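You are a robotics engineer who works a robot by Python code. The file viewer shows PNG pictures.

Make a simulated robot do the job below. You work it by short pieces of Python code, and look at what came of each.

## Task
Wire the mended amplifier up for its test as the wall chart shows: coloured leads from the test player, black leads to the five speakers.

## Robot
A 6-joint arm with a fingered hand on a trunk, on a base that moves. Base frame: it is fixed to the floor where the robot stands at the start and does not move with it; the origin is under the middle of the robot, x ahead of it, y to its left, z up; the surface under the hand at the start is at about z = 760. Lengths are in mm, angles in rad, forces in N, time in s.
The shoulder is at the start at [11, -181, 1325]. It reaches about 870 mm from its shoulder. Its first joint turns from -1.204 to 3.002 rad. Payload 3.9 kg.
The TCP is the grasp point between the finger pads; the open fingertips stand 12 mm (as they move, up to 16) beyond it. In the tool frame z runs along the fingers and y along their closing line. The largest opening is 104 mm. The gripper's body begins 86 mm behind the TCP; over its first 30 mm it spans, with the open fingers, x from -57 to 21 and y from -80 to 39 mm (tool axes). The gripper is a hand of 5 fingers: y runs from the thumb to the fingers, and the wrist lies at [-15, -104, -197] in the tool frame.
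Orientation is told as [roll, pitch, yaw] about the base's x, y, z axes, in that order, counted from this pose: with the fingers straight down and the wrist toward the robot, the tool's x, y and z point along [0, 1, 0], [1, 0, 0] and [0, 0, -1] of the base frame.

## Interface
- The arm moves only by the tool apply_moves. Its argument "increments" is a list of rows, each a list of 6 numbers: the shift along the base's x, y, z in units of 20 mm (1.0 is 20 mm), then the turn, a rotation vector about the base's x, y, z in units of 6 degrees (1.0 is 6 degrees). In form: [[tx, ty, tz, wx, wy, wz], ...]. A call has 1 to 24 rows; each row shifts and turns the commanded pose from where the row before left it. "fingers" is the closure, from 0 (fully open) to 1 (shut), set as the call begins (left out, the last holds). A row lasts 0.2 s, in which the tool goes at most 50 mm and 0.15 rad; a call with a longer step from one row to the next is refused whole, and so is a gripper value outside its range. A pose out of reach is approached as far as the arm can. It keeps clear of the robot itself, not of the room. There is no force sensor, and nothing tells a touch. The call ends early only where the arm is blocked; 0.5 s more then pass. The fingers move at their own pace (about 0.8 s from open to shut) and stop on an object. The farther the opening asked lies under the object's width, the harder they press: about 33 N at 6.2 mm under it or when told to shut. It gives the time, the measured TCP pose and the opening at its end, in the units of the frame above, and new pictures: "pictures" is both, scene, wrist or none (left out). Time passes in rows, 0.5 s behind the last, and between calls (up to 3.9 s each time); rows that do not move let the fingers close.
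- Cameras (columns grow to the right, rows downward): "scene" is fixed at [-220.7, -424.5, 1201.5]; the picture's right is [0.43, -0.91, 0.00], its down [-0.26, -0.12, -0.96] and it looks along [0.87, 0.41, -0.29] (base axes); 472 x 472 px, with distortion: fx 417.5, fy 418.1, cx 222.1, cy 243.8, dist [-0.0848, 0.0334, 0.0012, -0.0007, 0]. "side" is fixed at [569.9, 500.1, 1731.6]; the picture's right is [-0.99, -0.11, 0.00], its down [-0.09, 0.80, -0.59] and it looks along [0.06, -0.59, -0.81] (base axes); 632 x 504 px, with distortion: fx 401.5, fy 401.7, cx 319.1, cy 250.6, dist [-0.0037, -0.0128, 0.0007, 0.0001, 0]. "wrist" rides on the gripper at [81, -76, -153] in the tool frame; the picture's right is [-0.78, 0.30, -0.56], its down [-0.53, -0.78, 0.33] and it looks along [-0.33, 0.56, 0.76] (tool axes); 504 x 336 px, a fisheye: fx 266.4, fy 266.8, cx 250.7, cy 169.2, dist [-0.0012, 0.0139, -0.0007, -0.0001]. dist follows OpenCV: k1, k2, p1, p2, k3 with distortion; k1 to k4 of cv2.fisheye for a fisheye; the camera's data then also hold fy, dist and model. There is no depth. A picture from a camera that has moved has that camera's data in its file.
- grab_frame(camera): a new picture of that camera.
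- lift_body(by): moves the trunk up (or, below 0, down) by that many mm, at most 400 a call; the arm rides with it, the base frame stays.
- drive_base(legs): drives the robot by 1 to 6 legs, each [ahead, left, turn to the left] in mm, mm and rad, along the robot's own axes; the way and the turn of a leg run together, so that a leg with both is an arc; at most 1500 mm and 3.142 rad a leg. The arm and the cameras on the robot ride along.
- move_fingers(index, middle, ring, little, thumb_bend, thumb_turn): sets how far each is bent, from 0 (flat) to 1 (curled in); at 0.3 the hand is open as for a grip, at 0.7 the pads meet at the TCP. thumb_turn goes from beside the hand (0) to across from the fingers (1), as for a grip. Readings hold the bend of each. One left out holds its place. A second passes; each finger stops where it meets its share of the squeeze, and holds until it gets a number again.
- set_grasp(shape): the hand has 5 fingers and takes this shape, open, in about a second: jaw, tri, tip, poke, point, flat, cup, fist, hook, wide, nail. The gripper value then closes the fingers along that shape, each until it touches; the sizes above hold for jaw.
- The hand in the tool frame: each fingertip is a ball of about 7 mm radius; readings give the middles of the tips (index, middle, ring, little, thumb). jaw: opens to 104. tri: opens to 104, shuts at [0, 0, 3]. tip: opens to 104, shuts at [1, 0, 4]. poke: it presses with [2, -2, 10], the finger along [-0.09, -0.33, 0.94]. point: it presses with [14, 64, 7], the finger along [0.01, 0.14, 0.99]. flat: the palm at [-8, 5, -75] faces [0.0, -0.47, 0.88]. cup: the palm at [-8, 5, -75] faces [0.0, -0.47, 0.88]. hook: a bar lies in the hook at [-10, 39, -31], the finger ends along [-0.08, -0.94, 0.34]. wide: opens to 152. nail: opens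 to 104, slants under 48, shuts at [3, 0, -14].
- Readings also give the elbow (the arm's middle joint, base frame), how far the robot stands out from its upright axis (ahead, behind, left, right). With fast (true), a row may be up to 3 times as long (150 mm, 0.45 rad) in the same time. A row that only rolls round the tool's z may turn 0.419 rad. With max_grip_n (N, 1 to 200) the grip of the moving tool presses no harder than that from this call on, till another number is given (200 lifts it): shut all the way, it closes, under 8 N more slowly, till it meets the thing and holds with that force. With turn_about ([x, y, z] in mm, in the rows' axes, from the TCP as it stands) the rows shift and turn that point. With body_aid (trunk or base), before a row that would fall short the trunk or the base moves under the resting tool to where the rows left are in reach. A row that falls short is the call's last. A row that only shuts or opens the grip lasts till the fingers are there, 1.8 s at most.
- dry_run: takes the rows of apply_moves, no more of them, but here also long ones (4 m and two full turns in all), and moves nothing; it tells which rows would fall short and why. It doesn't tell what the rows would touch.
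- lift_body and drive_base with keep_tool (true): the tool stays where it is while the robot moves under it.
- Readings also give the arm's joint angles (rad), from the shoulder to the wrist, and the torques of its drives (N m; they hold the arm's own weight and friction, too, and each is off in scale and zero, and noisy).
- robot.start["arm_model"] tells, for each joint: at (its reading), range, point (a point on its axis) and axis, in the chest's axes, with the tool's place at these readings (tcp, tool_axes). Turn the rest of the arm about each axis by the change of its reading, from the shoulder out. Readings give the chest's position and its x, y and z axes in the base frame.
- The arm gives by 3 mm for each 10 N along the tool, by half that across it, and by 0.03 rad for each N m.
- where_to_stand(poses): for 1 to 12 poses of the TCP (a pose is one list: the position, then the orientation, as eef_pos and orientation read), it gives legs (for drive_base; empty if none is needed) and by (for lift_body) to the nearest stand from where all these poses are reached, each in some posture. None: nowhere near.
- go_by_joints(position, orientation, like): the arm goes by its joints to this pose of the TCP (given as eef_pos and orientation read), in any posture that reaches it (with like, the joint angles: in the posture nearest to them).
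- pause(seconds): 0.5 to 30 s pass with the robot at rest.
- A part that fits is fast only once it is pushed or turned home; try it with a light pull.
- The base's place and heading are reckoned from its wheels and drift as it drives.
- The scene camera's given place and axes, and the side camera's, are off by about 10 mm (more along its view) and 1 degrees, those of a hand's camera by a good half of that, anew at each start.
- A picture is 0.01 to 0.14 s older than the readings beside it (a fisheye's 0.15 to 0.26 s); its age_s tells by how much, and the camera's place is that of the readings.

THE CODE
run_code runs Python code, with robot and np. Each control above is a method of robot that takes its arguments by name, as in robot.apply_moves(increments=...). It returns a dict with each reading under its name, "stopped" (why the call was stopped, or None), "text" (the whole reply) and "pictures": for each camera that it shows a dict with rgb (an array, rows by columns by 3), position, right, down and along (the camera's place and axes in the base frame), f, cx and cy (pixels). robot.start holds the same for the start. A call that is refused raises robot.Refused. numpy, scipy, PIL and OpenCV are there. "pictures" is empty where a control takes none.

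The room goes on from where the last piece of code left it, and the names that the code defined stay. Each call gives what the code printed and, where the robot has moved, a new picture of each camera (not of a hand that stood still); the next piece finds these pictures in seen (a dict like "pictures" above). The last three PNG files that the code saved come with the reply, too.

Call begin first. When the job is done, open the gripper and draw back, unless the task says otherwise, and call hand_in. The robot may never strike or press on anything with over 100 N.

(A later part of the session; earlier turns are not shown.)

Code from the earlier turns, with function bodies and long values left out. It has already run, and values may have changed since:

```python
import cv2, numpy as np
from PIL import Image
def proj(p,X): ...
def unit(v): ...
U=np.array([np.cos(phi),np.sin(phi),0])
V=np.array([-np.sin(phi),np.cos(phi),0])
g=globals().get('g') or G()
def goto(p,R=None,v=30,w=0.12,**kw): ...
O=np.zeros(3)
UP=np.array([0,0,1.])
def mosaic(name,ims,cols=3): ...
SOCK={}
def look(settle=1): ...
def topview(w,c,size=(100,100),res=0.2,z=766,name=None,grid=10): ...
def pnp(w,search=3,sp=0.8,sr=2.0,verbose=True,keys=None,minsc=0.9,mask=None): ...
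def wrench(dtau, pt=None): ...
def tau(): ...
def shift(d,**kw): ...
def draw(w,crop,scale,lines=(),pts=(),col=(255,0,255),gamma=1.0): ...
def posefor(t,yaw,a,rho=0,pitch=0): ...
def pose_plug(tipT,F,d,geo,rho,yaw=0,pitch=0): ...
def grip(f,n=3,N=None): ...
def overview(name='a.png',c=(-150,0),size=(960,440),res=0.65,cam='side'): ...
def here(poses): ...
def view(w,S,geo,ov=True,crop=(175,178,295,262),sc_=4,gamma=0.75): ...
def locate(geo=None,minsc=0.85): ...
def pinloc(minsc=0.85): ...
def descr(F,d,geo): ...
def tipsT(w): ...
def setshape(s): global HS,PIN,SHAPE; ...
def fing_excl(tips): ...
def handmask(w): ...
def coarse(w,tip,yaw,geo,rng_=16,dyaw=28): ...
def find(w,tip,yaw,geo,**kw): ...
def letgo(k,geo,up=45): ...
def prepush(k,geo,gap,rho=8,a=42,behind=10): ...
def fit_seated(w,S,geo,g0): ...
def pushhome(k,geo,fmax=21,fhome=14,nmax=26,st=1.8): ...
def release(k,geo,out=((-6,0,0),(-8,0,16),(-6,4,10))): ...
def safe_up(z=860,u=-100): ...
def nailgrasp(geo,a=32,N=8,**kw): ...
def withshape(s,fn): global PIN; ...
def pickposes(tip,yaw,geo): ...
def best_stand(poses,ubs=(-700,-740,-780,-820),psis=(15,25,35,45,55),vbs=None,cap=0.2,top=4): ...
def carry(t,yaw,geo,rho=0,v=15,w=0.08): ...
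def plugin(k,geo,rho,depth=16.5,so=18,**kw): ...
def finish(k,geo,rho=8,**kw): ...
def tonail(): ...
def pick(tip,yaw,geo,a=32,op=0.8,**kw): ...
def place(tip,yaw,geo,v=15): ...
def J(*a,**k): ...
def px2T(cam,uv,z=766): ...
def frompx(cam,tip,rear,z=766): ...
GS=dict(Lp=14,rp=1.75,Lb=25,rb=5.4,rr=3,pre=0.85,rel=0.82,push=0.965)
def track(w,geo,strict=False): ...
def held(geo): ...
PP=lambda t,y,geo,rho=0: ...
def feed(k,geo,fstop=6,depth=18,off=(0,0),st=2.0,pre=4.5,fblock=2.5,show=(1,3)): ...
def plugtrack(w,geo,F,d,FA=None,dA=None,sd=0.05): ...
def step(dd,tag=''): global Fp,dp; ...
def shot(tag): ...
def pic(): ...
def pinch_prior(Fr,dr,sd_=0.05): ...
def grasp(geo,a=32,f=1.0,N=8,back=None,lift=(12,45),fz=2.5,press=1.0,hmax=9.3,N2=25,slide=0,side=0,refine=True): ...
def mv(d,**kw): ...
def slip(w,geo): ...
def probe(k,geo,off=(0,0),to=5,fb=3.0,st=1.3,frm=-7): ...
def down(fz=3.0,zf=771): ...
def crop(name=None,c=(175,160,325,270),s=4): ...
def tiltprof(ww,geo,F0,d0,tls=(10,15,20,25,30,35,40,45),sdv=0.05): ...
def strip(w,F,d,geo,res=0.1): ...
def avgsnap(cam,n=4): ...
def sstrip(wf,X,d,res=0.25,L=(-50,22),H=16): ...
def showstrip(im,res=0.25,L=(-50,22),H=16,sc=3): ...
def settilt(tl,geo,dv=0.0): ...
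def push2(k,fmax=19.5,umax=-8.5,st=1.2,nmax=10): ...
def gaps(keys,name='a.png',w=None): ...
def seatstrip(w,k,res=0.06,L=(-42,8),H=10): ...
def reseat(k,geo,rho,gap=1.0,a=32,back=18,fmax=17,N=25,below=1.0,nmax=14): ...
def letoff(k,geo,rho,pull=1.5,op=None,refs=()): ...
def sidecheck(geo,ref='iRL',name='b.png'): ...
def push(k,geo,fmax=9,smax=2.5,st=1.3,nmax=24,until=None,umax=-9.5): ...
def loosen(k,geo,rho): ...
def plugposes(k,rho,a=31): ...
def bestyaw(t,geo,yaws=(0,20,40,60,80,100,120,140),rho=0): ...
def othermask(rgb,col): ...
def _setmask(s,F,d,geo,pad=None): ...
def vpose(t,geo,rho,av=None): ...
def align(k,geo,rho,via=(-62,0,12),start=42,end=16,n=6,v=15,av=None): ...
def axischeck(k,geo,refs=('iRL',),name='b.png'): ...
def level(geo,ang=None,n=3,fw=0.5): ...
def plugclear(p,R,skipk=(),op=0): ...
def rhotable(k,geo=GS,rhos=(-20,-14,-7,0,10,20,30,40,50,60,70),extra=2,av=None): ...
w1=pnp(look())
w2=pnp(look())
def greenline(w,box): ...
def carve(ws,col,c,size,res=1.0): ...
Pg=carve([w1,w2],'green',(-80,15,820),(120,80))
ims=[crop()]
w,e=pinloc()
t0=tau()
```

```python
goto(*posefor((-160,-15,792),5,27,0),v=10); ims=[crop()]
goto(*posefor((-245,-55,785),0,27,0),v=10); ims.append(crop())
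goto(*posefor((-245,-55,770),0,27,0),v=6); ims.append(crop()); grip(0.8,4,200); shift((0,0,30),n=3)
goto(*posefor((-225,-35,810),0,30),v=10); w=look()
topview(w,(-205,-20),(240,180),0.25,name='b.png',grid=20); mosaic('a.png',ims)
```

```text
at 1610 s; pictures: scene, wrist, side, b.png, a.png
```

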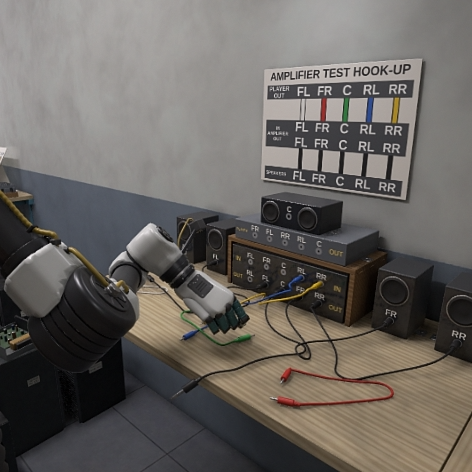

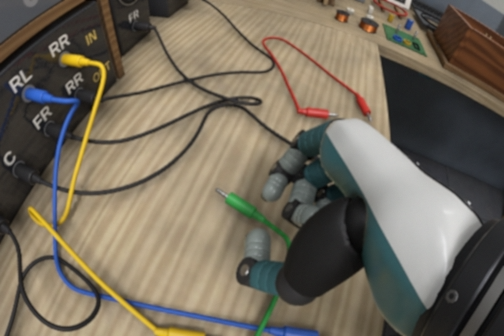

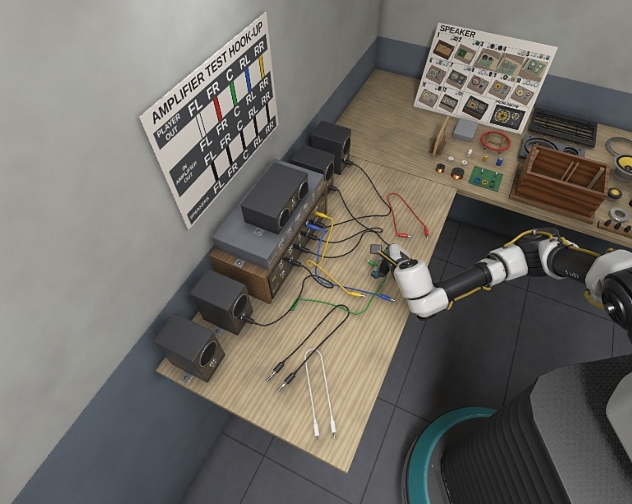

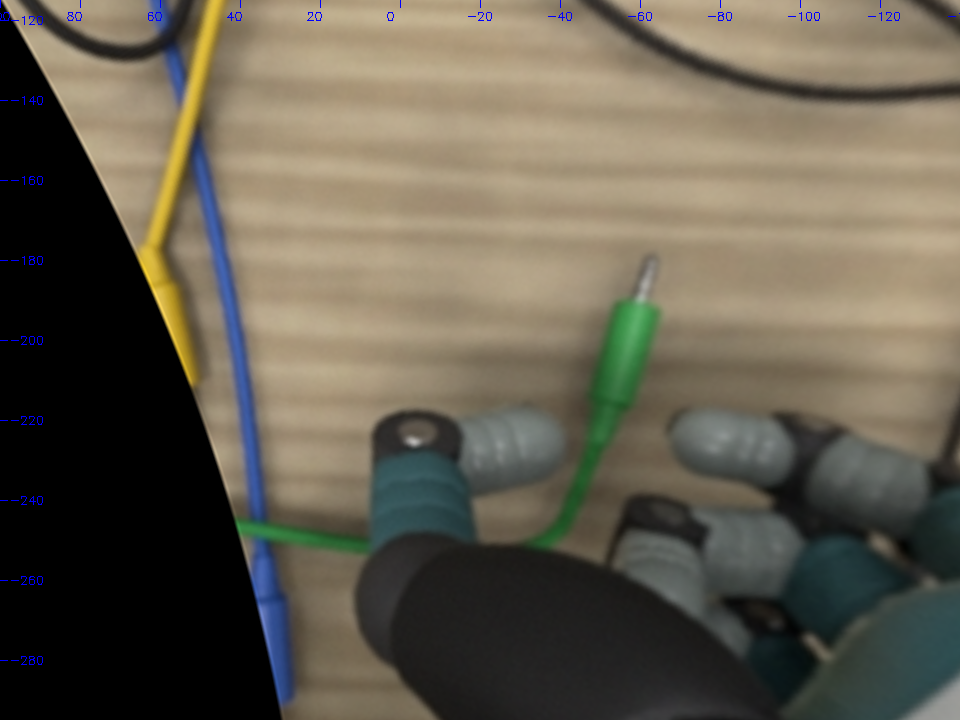

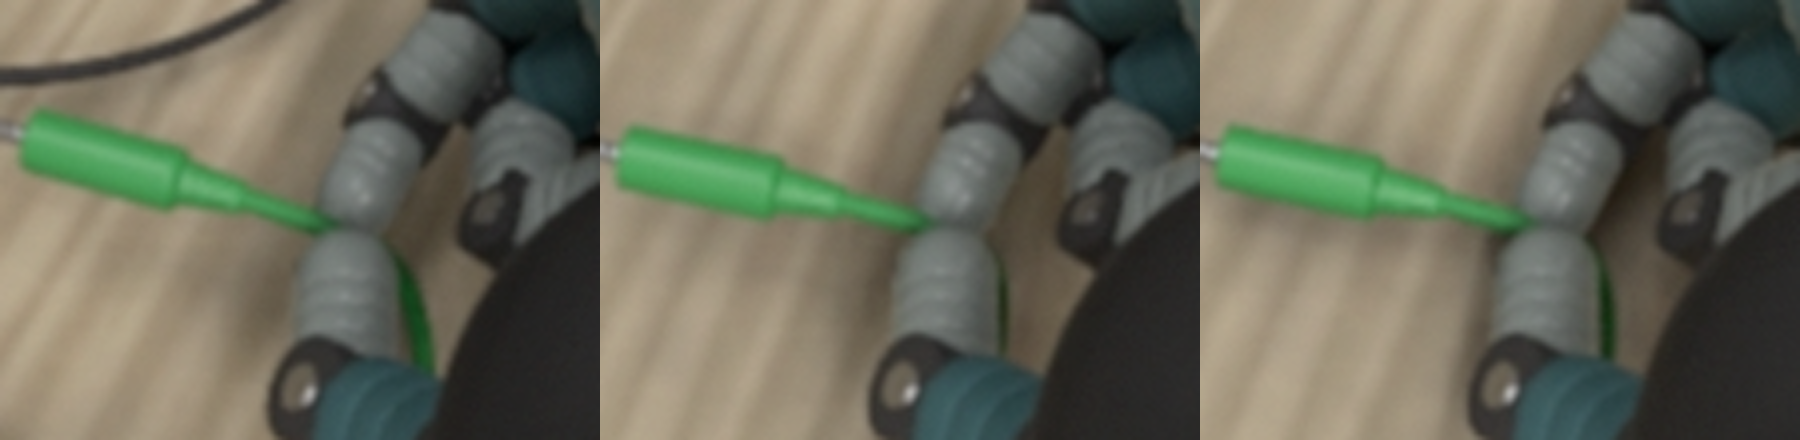

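```python
g.col='green'
t,y=find(w,(-178,-63),-14,GS,rng_=8,dyaw=12)
print(here([posefor((-205,-56,z),y,32) for z in (790,768)]))
ok=grasp(GS,a=32,back=15.5,press=3.0,N2=8,lift=(10,)); print(g.r['opening'])
```

```text
coarse 0.50 [-177.4  -64.3] -18.0 plug tip [-178.5  -63.3] yaw -16.2 moved [-1.1  1. ] 1.8
[0.18, 0.24]
plug tip [-178.6  -64.5] yaw -16.8 moved [-0.1 -1.2] -0.6
tilt 32 tips above table 7.8 rings 0 [ 0.4 -0.5  5. ]
tips [4.3, 10.2, -14.7] [2.8, -9.4, -15.8]
table tip [27.6 -1.5  1.7] F [16.  -1.3 -5.6] tilt 32.0 side -0.8 rms 1.06 grip at 15.7, axis below 1.6
lift  tip [27.1 -2.6  2. ] F [15.5 -2.3 -5.3] tilt 32.2 side -1.0 rms 1.33 tips [  3.4  10.4 -13.9] [  2.  -11.2 -16.2]
8.0
at 1622 s; pictures: scene, wrist, side, a.png
```

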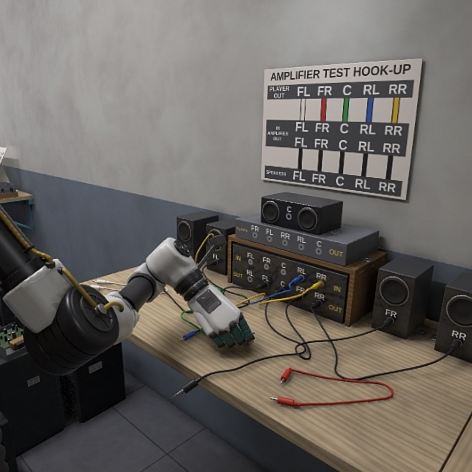

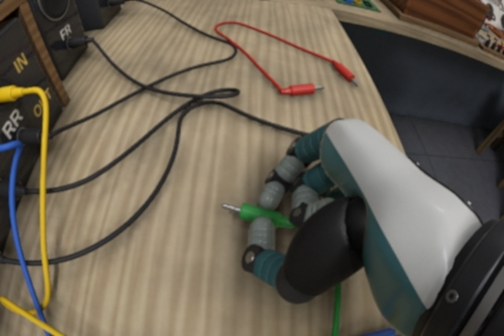

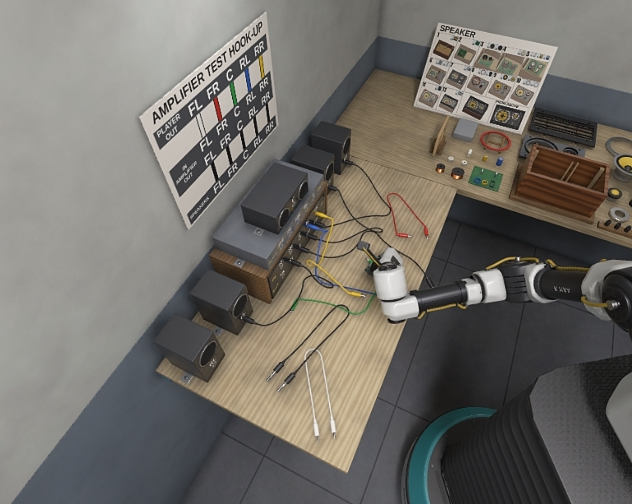

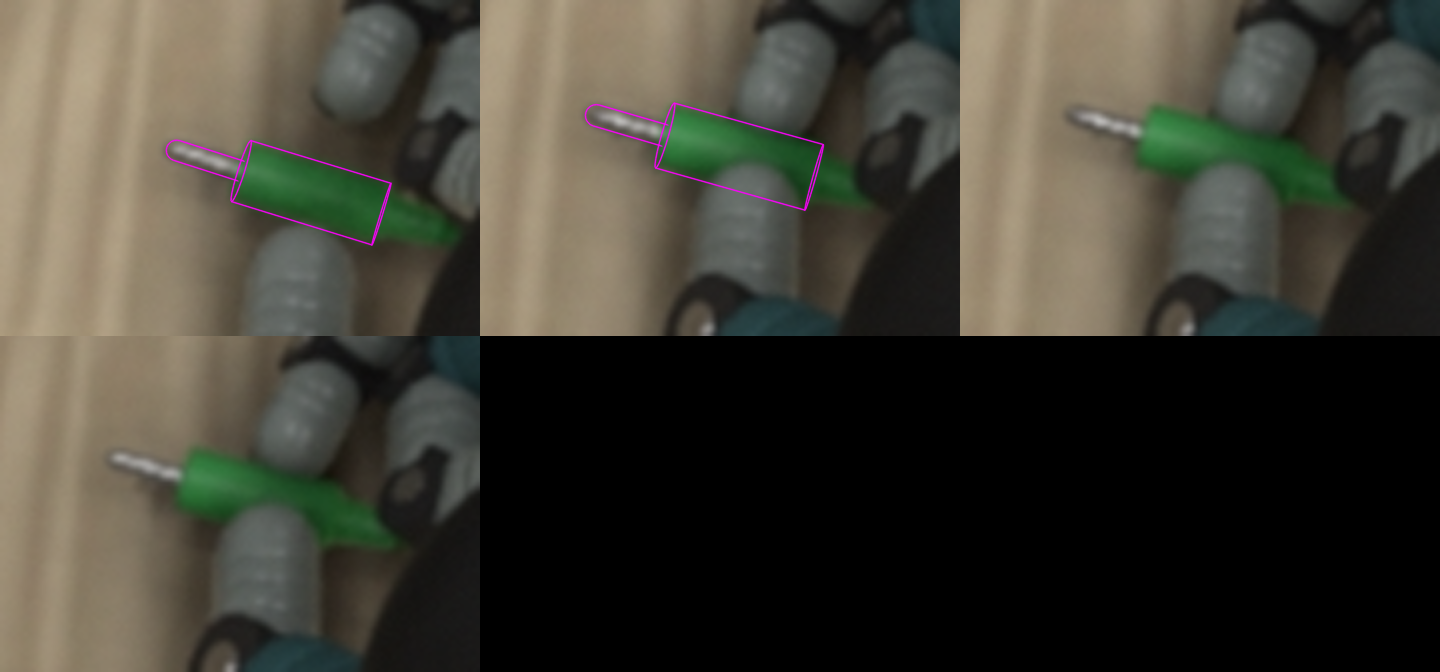

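```python
grip(1.0,4,15); w=look(0); track(w,GS); print(g.r['opening'],descr(g.F,g.d,GS))
shift((0,0,25),n=3)
carry((-130,-20,835),0,GS,v=10); print(g.r['opening'])
S=SOCK['iC']; g.bias=np.zeros(3)
J(*pose_plug(S+[-52,18,6],g.F,g.d,GS,30),v=10,w=0.07)
w=look(); track(w,GS); print(g.r['opening'],descr(g.F,g.d,GS)); tiltprof(w,GS,g.F,g.d,tls=(15,20,25,30,35,40))
Image.fromarray(view(w,S,GS,crop=(170,170,300,261),sc_=6)).save('a.png'); sidecheck(GS)
```

```text
7.6 tip [27.3 -2.6  2. ] F [15.7 -2.3 -5.3] tilt 32.1 side -1.5 rms 1.19
carry tip [27.2 -1.8  2. ] F [15.6 -1.9 -5.2] tilt 32.1 side 0.5 rms 2.50
7.6
7.6 tip [27.5 -2.7  1.7] F [15.9 -2.  -5.6] tilt 32.1 side -2.8 rms 2.25
15:2.375(-8.4) 20:2.281(-7.4) 25:2.223(-5.8) 30:2.233(-4.0) 35:2.273(-1.1) 40:2.327(1.6)
side gain 0.62
at 1631 s; pictures: scene, wrist, side, a.png, b.png
```

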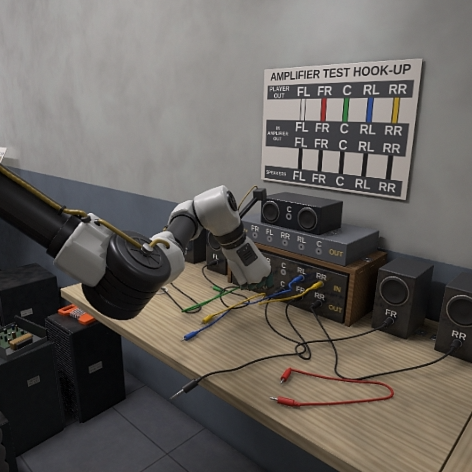

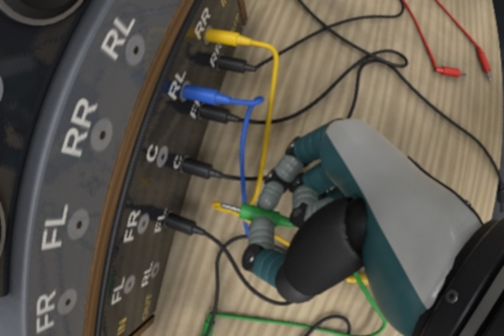

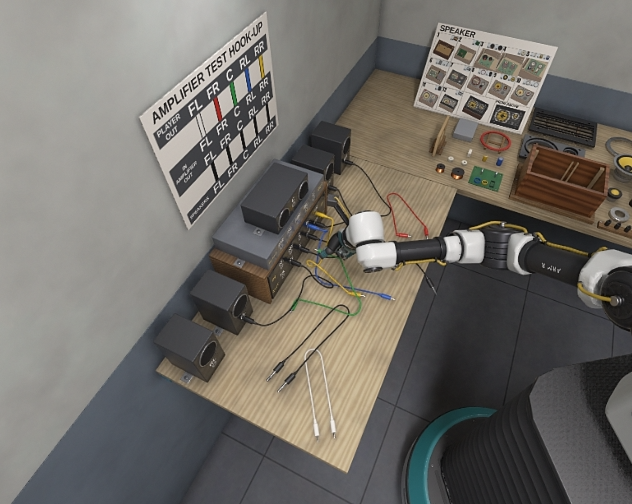

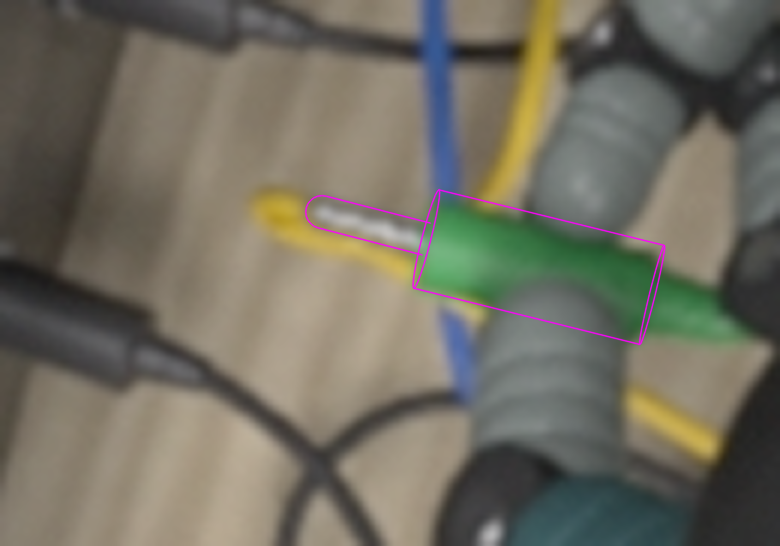

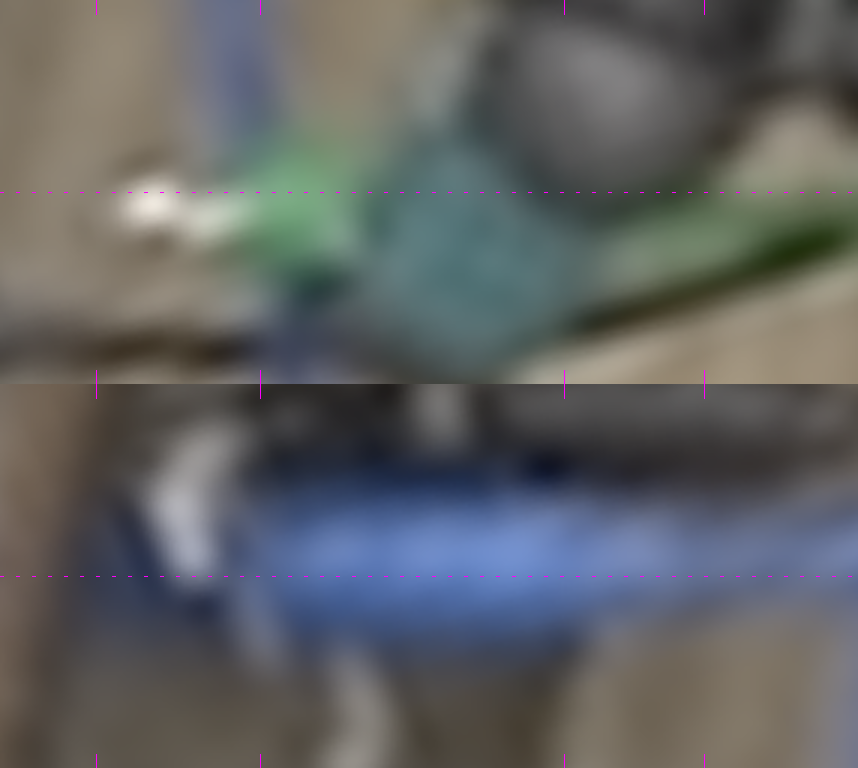

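```python
src='''
def sidecheck2(geo,moves=((0,0,0),(1,1.5,2),(1,-3,0),(1,1.5,-2)),name='b.png',ret=False):
    L=(-45,geo['Lp']+8); ims=[]; g.sc=[]
    for m in moves:
        if any(m): mv(m)
        w=locate(geo); track(w,geo); wf=avgsnap('side',2); g.sc.append((w,wf,g.F.copy(),g.d.copy()))
        X=w['p']+w['R']@g.F; d=w['R']@g.d; im,e2=sstrip(wf,X,d,L=L,H=12); ims.append(im)
    print('side gain %.2f'%(-e2@unit(X-w['position'])),'rings',[x[0]['nr'] for x in g.sc],descr(g.F,g.d,geo),'open',g.r['opening'])
    m=np.mean(ims,0); s=m.sum(2,keepdims=True)+1; ch=m/s; ch=np.clip(128+(ch-np.median(ch.reshape(-1,3),0))*900,0,255)
    mosaic(name,[showstrip(m,L=L),showstrip(255*(ch/255)**(1/0.75),L=L)],1)
'''
open('lib34.py','w').write(src); exec(src)
shift((-8,52,20),n=5); g.est=np.zeros(3); sidecheck2(GS); tiltprof(g.sc[-1][0],GS,g.F,g.d,tls=(15,20,25,30,35,40))
Image.fromarray(view(g.sc[-1][0],S,GS,crop=(170,170,300,261),sc_=6)).save('a.png')
```

```text
side gain 0.59 rings [7, 7, 7, 7] tip [27.2 -2.8  1.9] F [15.6 -2.3 -5.3] tilt 32.1 side -1.9 rms 2.51 open 7.6
15:2.754(-9.4) 20:2.637(-7.3) 25:2.585(-5.2) 30:2.533(-2.8) 35:2.510(-0.8) 40:2.533(1.5)
at 1636 s; pictures: scene, wrist, side, b.png, a.png
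```

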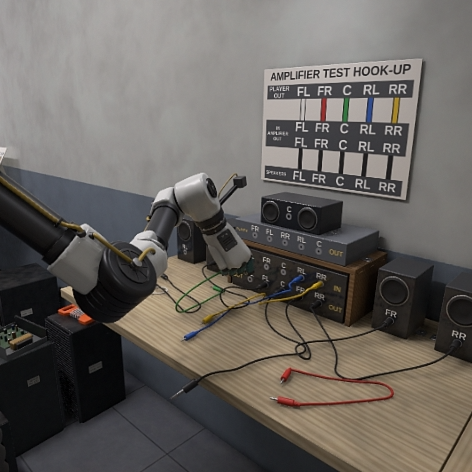

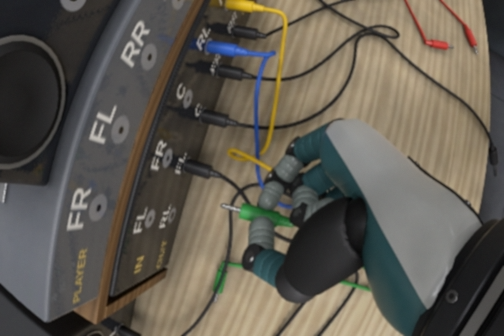

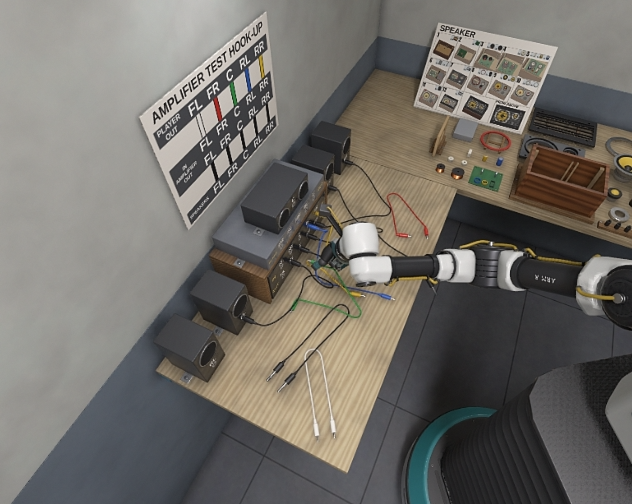

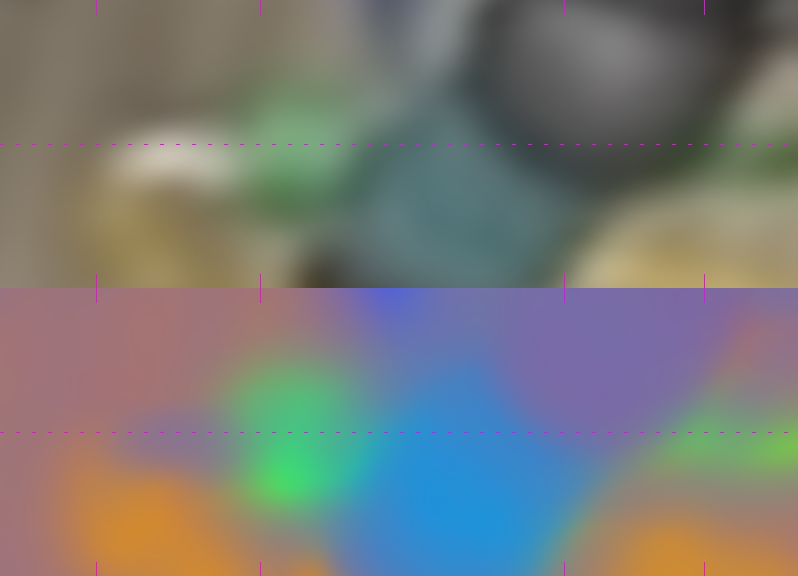

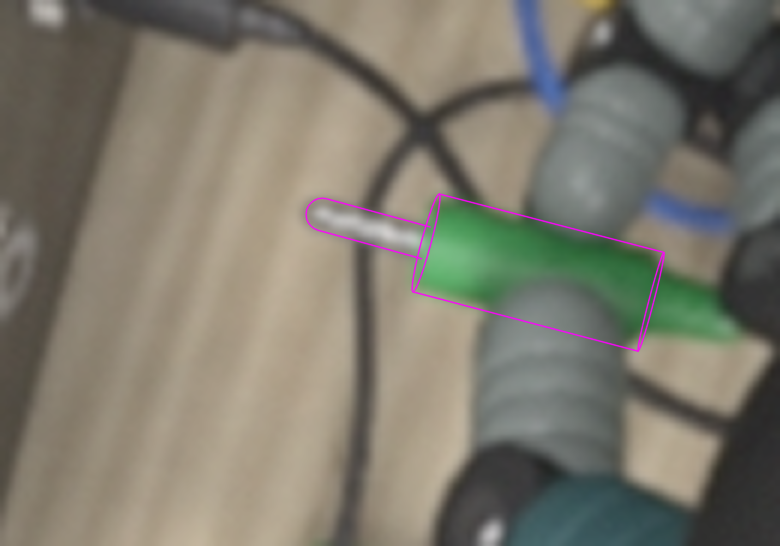

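```python
settilt(32,GS,dv=1.1); rhotable('iC',rhos=(-20,-17,-14,-10,-7,0))
est=align('iC',GS,-14,via=(-55,10,14),start=34,end=14,n=5,v=10); print(g.r['opening'])
```

```text
set tip [26.8 -2.3  2.9] F [15.2 -1.9 -4.4] tilt 32.1 side -1.9 rms 2.73
iC -20:0.10/pla10/iRL13 -17:0.13/pla16/iRL11 -14:0.15/amp18/iRL9 -10:0.17/spk15/iRL7 -7:0.19/spk10/iRL5 0:0.23/spk5/iRL2
 rings 8 tip [26.9 -1.9  2.8] F [15.3 -1.6 -4.5] tilt 32.0 side -1.5 rms 2.10 | rel [-40.3  -0.8  -0.6] ang [-0.6 -0. ]
  r 8 rel [-34.7   0.2   0.2] est [-34.7   0.2   0.2] tip [26.9 -1.7  2.8] F [15.3 -1.5 -4.4] tilt 32.0 side -0.8 rms 1.70
  r 7 rel [-30.    0.3  -0.1] est [-30.3   0.3   0. ] tip [27.  -2.1  2.7] F [15.4 -1.5 -4.5] tilt 32.0 side -2.2 rms 1.71
  r 7 rel [-25.4   0.6  -0.4] est [-26.   -0.1  -0.2] tip [26.9 -1.7  2.8] F [15.3 -1.5 -4.4] tilt 32.0 side -0.8 rms 1.55
  r 6 rel [-21.5   0.1   0.1] est [-21.9   0.    0.1] tip [27.  -1.7  2.8] F [15.4 -1.4 -4.5] tilt 32.0 side -1.3 rms 1.46
  r 6 rel [-16.6   0.7  -0.2] est [-17.3   0.4  -0.1] tip [27.1 -1.8  2.8] F [15.5 -1.4 -4.5] tilt 32.0 side -1.8 rms 1.51
  r 6 rel [-13.4   0.1   0.1] est [-13.2   0.2   0. ] tip [27.1 -1.8  2.7] F [15.5 -1.4 -4.5] tilt 32.0 side -2.0 rms 1.64
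ang [0.3 0.2] bias [-0.7 -0.2 -0.4]
7.5
at 1646 s; pictures: scene, wrist, side, a.png
```

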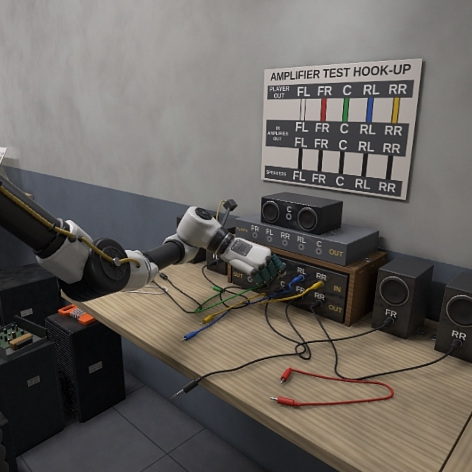

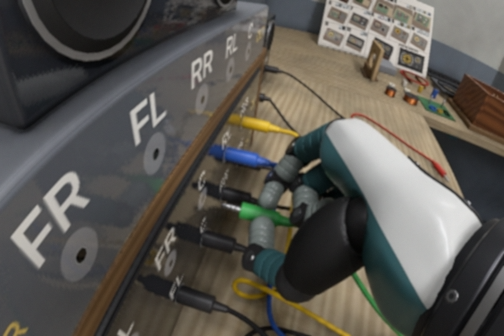

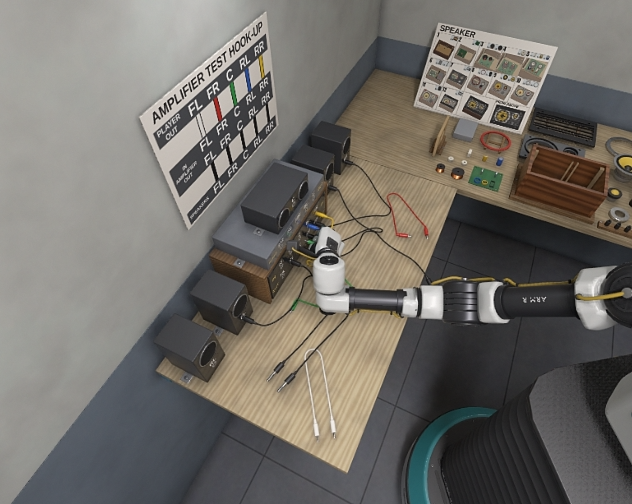

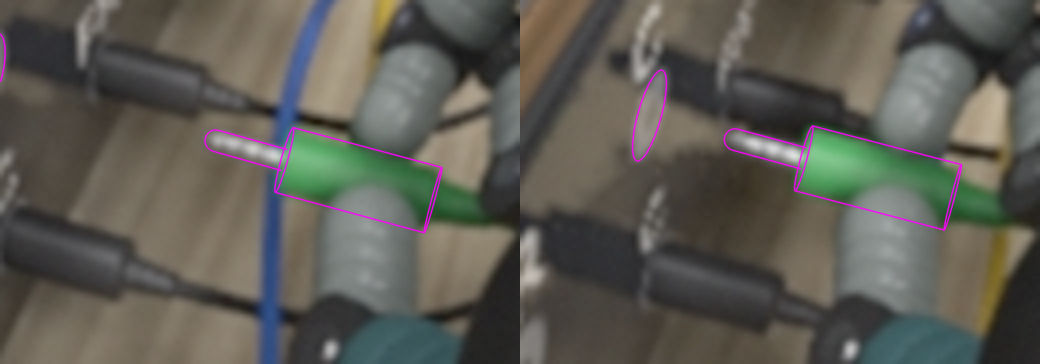

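```python
res=probe('iC',GS,to=4.0,fb=3.2)
if res=='in':
    grip(1.0,3,22); dep,Fz=push('iC',GS,fmax=9,smax=3.0,nmax=8,until=8.5); print(g.r['opening'])
```

```text
-5.7:0.4|0.0,-0 -4.4:-0.1|-0.0,-0 -3.1:-0.3|-0.0,-0 -1.8:0.0|-0.0,-0 -0.5:-0.4|-0.0,-0 0.8:-0.2|0.0,-1 2.1:0.6|0.0,-1 3.4:0.5|0.0,-1 4.7:1.1|0.3,-1 in
2.7:1.8|0.7,-0 4.4:3.7|0.6,-2 4.6:6.4|1.0,0 6.5:4.4|1.2,0 6.8:7.6|1.2,1 6.2:8.4|1.3,1 5.8:8.1|1.7,0 7.2:10.4|1.8,1
F [-10.4   1.3   0.1] dep [ 7.2 -1.  -0.6] pinch [-20.9  -0.9   0.7] clear (25.8, 'player', 20)
6.1
at 1657 s; pictures: scene, wrist, side, b.png
```

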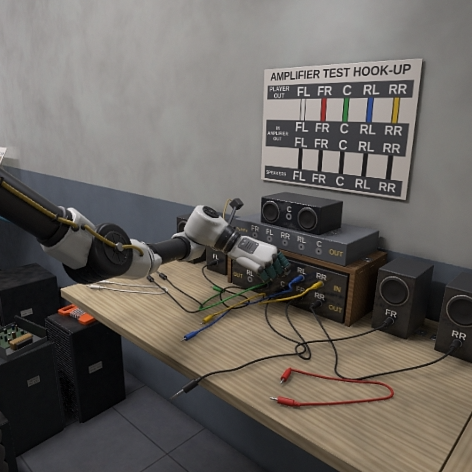

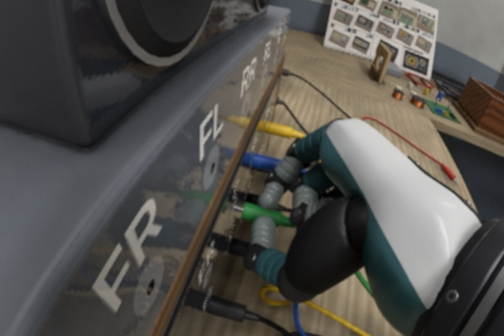

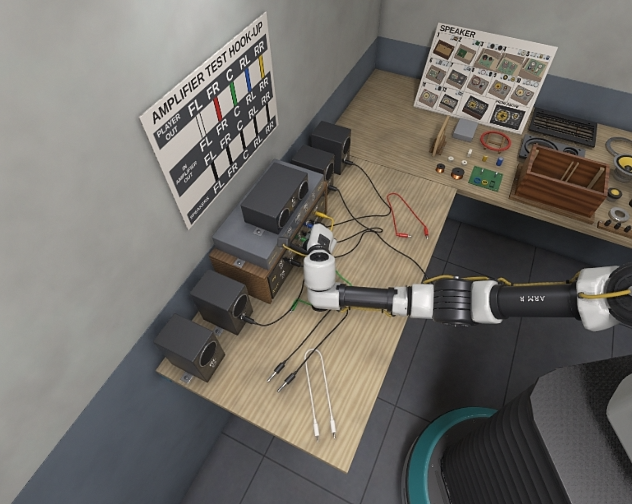

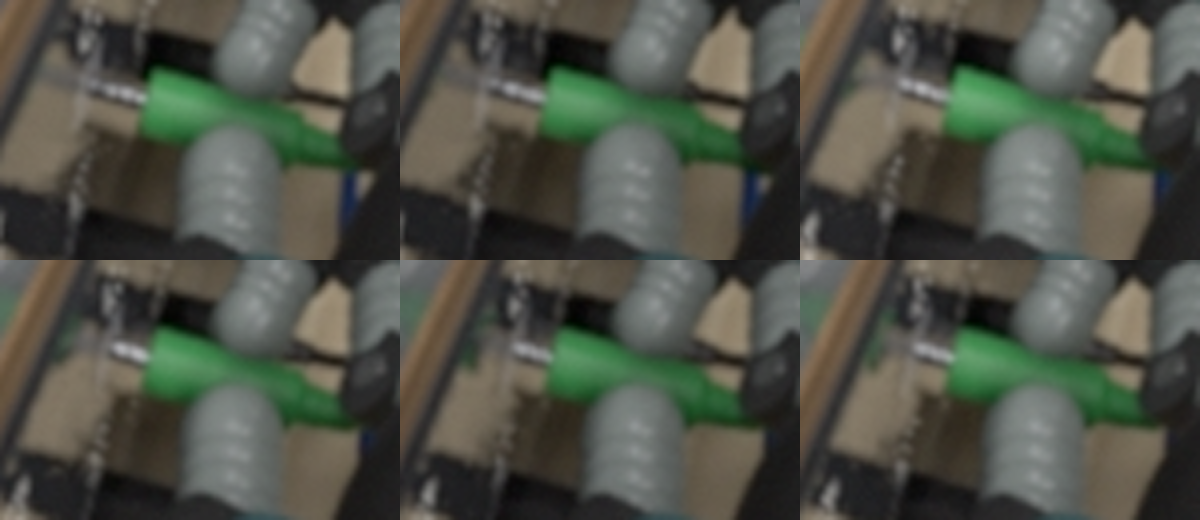

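```python
grip(1.0,2,25); dep,Fz=push('iC',GS,fmax=18.5,smax=6,nmax=16,until=16); print(g.r['opening'])
```

```text
8.9:12.3|2.2,0 9.3:12.2|2.2,-1 9.5:13.3|3.2,-1 10.1:11.2|3.7,-1 12.4:9.9|3.7,-1 17.7:12.9|-1.4,3
F [-12.9  -0.1   0.5] dep [17.7 -0.7 -1.5] pinch [-13.5   0.8  -0.5] clear (20.6, 'player', 20)
6.1
at 1661 s; pictures: scene, wrist, side, b.png
```

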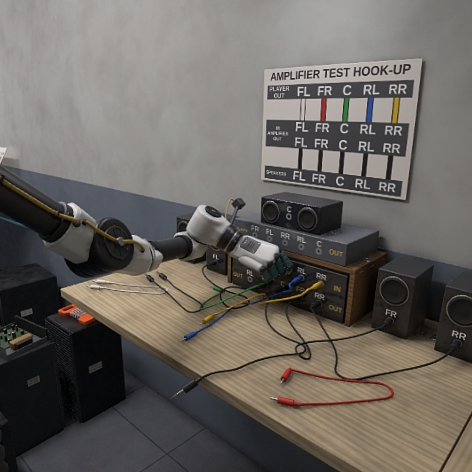

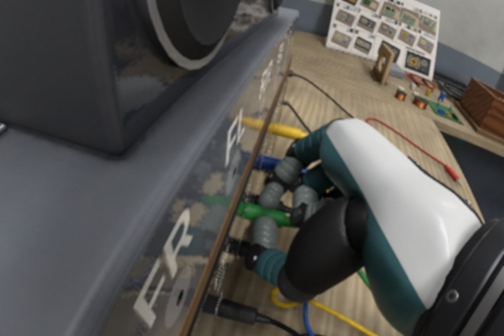

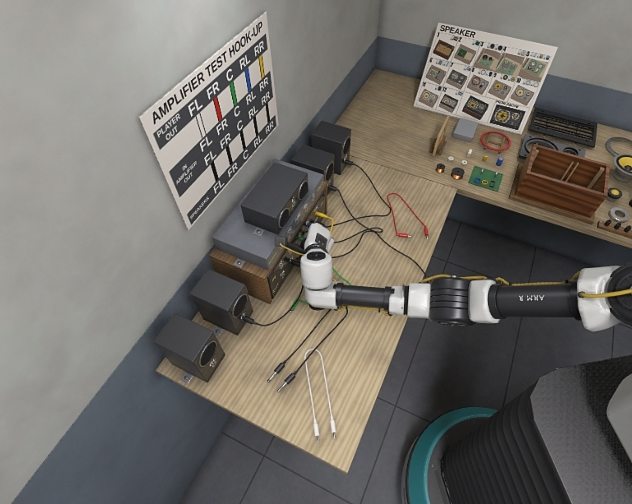

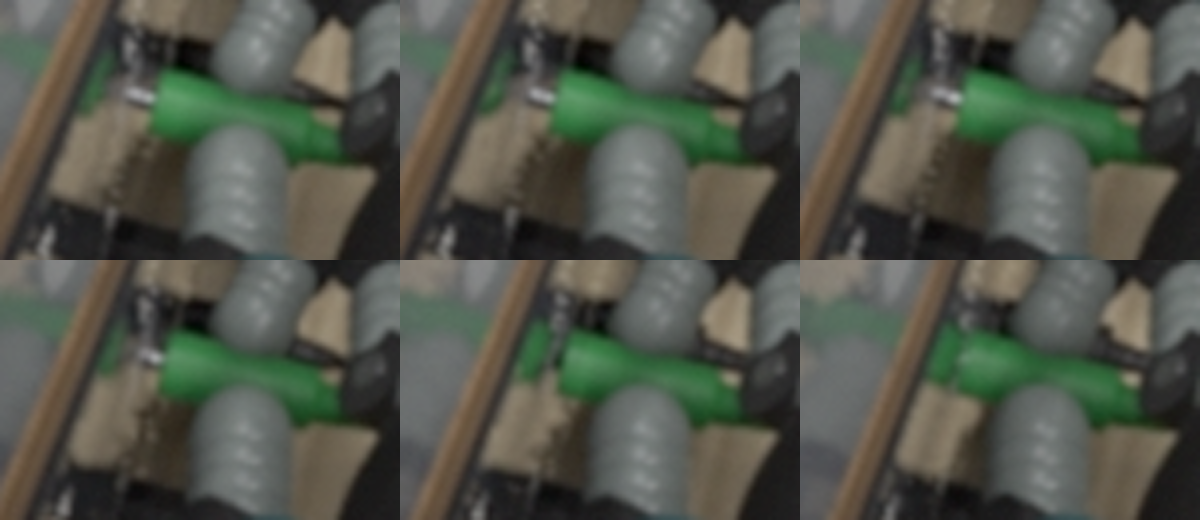

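```python
push2('iC',fmax=17,umax=-9,nmax=5)
gp=letoff('iC',GS,-14,pull=1.0,refs=('iRL',))
```

```text
-13.6:15.7 -13.1:16.0 -12.8:16.0 -12.3:17.9 [-17.9   1.8   0.9]
pull ['-3.5', '-1.7', '-0.4', '2.1'] final gap [ 0.1 -0.3  0.4] rings 6 cost 0.66
at 1671 s; pictures: scene, wrist, side, b.png, a.png
```

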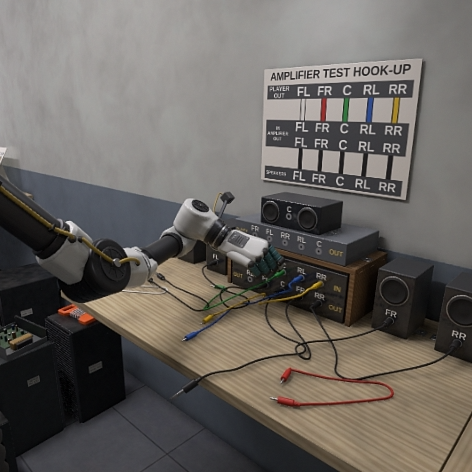

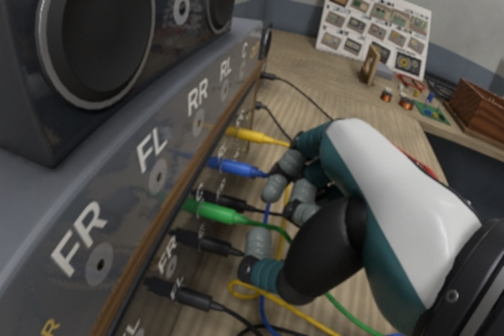

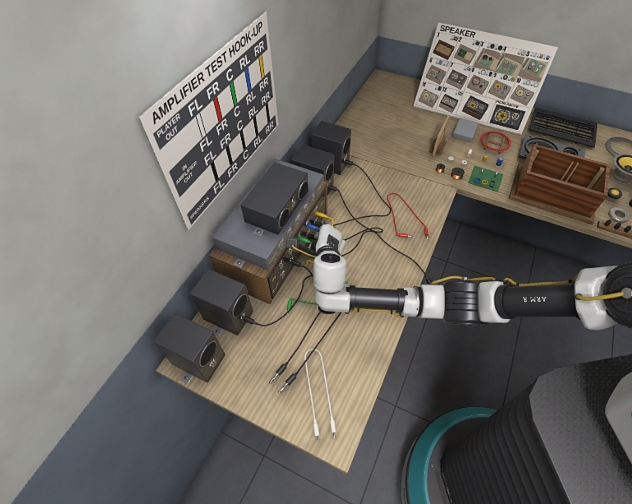

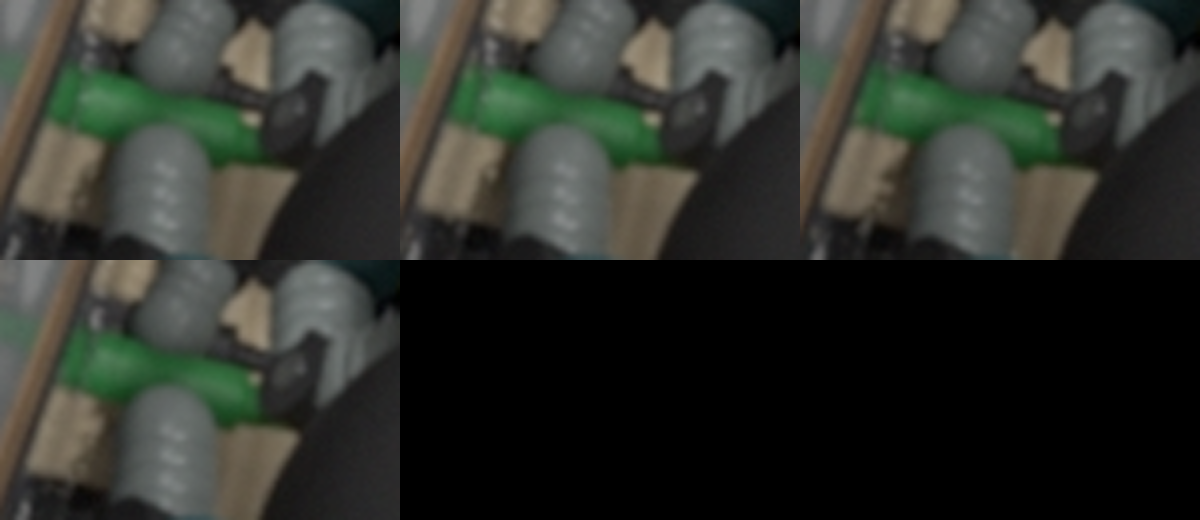

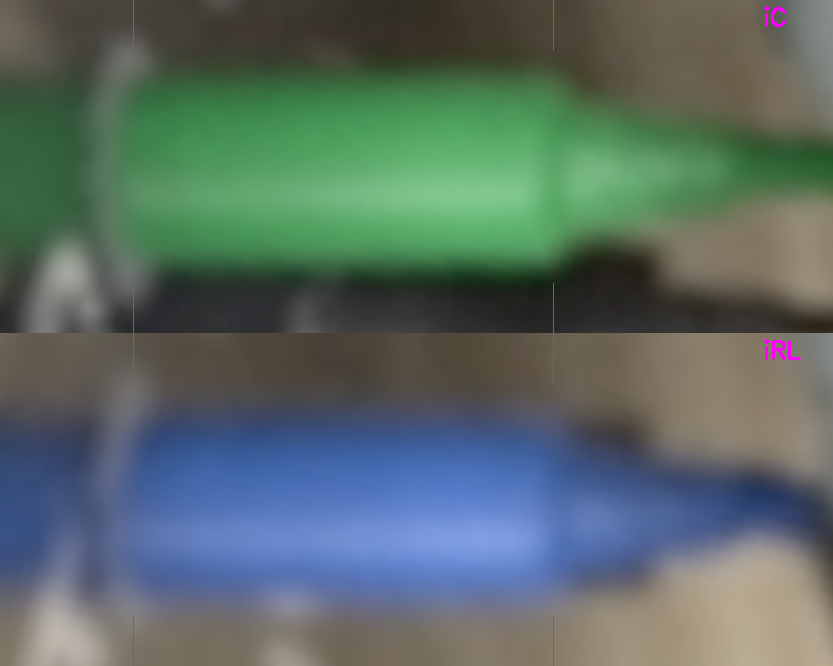

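```python
shift((-20,5,25),n=3); shift((-40,10,30),n=3)
J(*posefor((-170,190,890),50,32),v=25,w=0.12)
w=pnp(look()); topview(w,(-160,200),(400,320),0.33,name='a.png',grid=20)
J(*posefor((-150,40,920),30,32),v=25,w=0.12)
overview('b.png',c=(-170,200),size=(560,360),res=0.45)
```

```text
pnp ['iFL', 'iFR', 'oRL', 'pFR', 'pFL', 'pRR', 'pRL', 'pC', 'sRL'] rms 0.03 max 0.07 d(uvz) [0.24 1.05 0.56] rot [ 1.5 -0.5  2. ] sd [0.1  0.14 0.22]
jgoto: no good posture None
Traceback (most recent call last):
  File "code198", line 4, in <module>
    J(*posefor((-150,40,920),30,32),v=25,w=0.12)
    ~^^^^^^^^^^^^^^^^^^^^^^^^^^^^^^^^^^^^^^^^^^^
RuntimeError: jgoto failed
at 1676 s; pictures: scene, wrist, side, a.png
```

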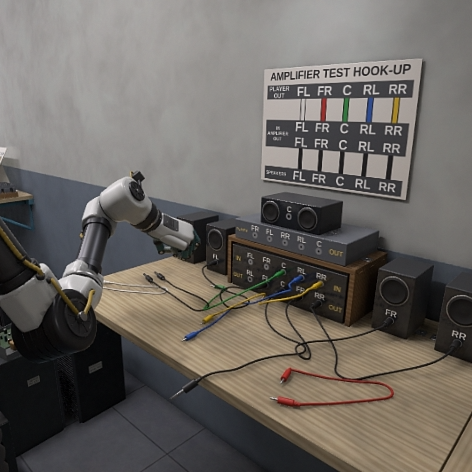

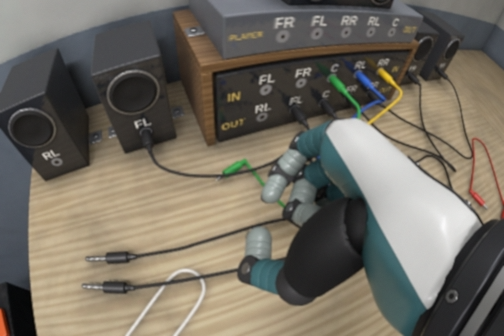

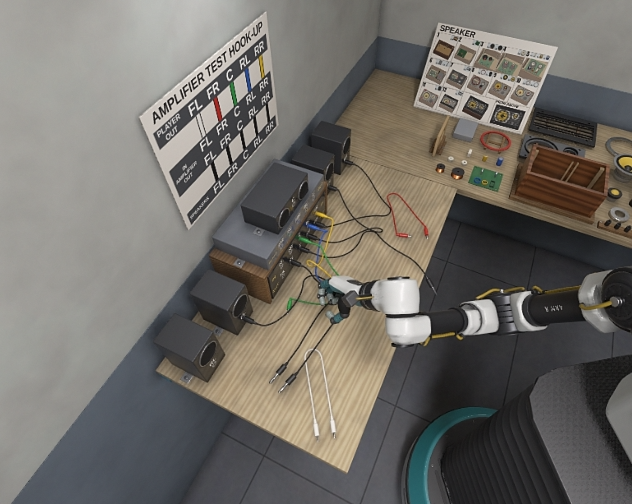

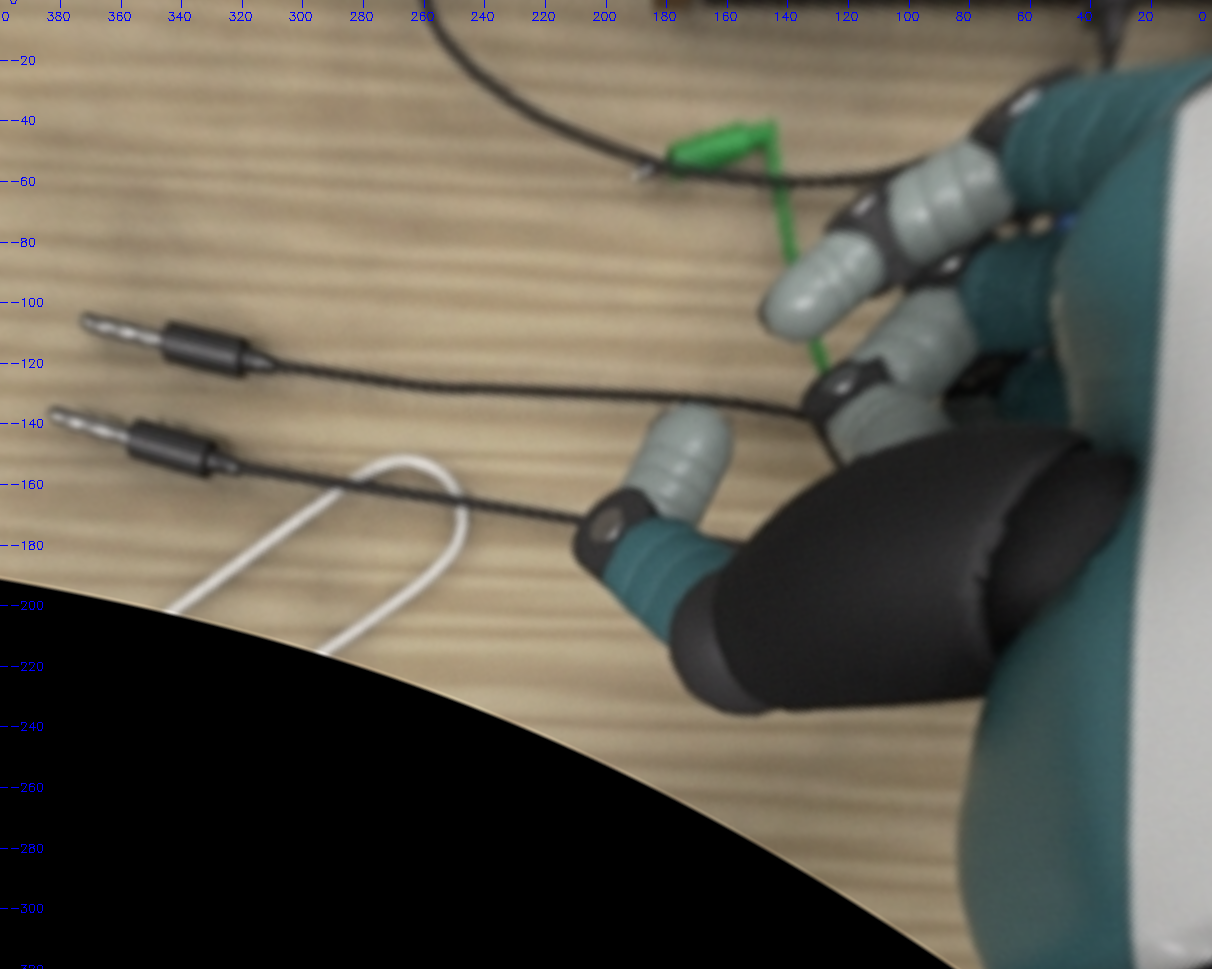

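```python
print(here([posefor((-215,150,880),10,30),posefor((-200,190,880),20,30)]))
J(*posefor((-215,160,880),15,28),v=25,w=0.12)
w=pnp(look()); topview(w,(-125,110),(300,260),0.25,name='a.png',grid=20); Image.fromarray(draw(w,(20,60,330,336),4,gamma=0.85)).save('b.png')
```

```text
[0.14, 0.23]
pnp ['iFL', 'iFR', 'oRL', 'pFR', 'pFL'] rms 0.04 max 0.08 d(uvz) [1.43 0.85 0.6 ] rot [ 0.4 -0.6  0.3] sd [0.28 0.35 0.3 ]
at 1678 s; pictures: scene, wrist, side, a.png, b.png
```

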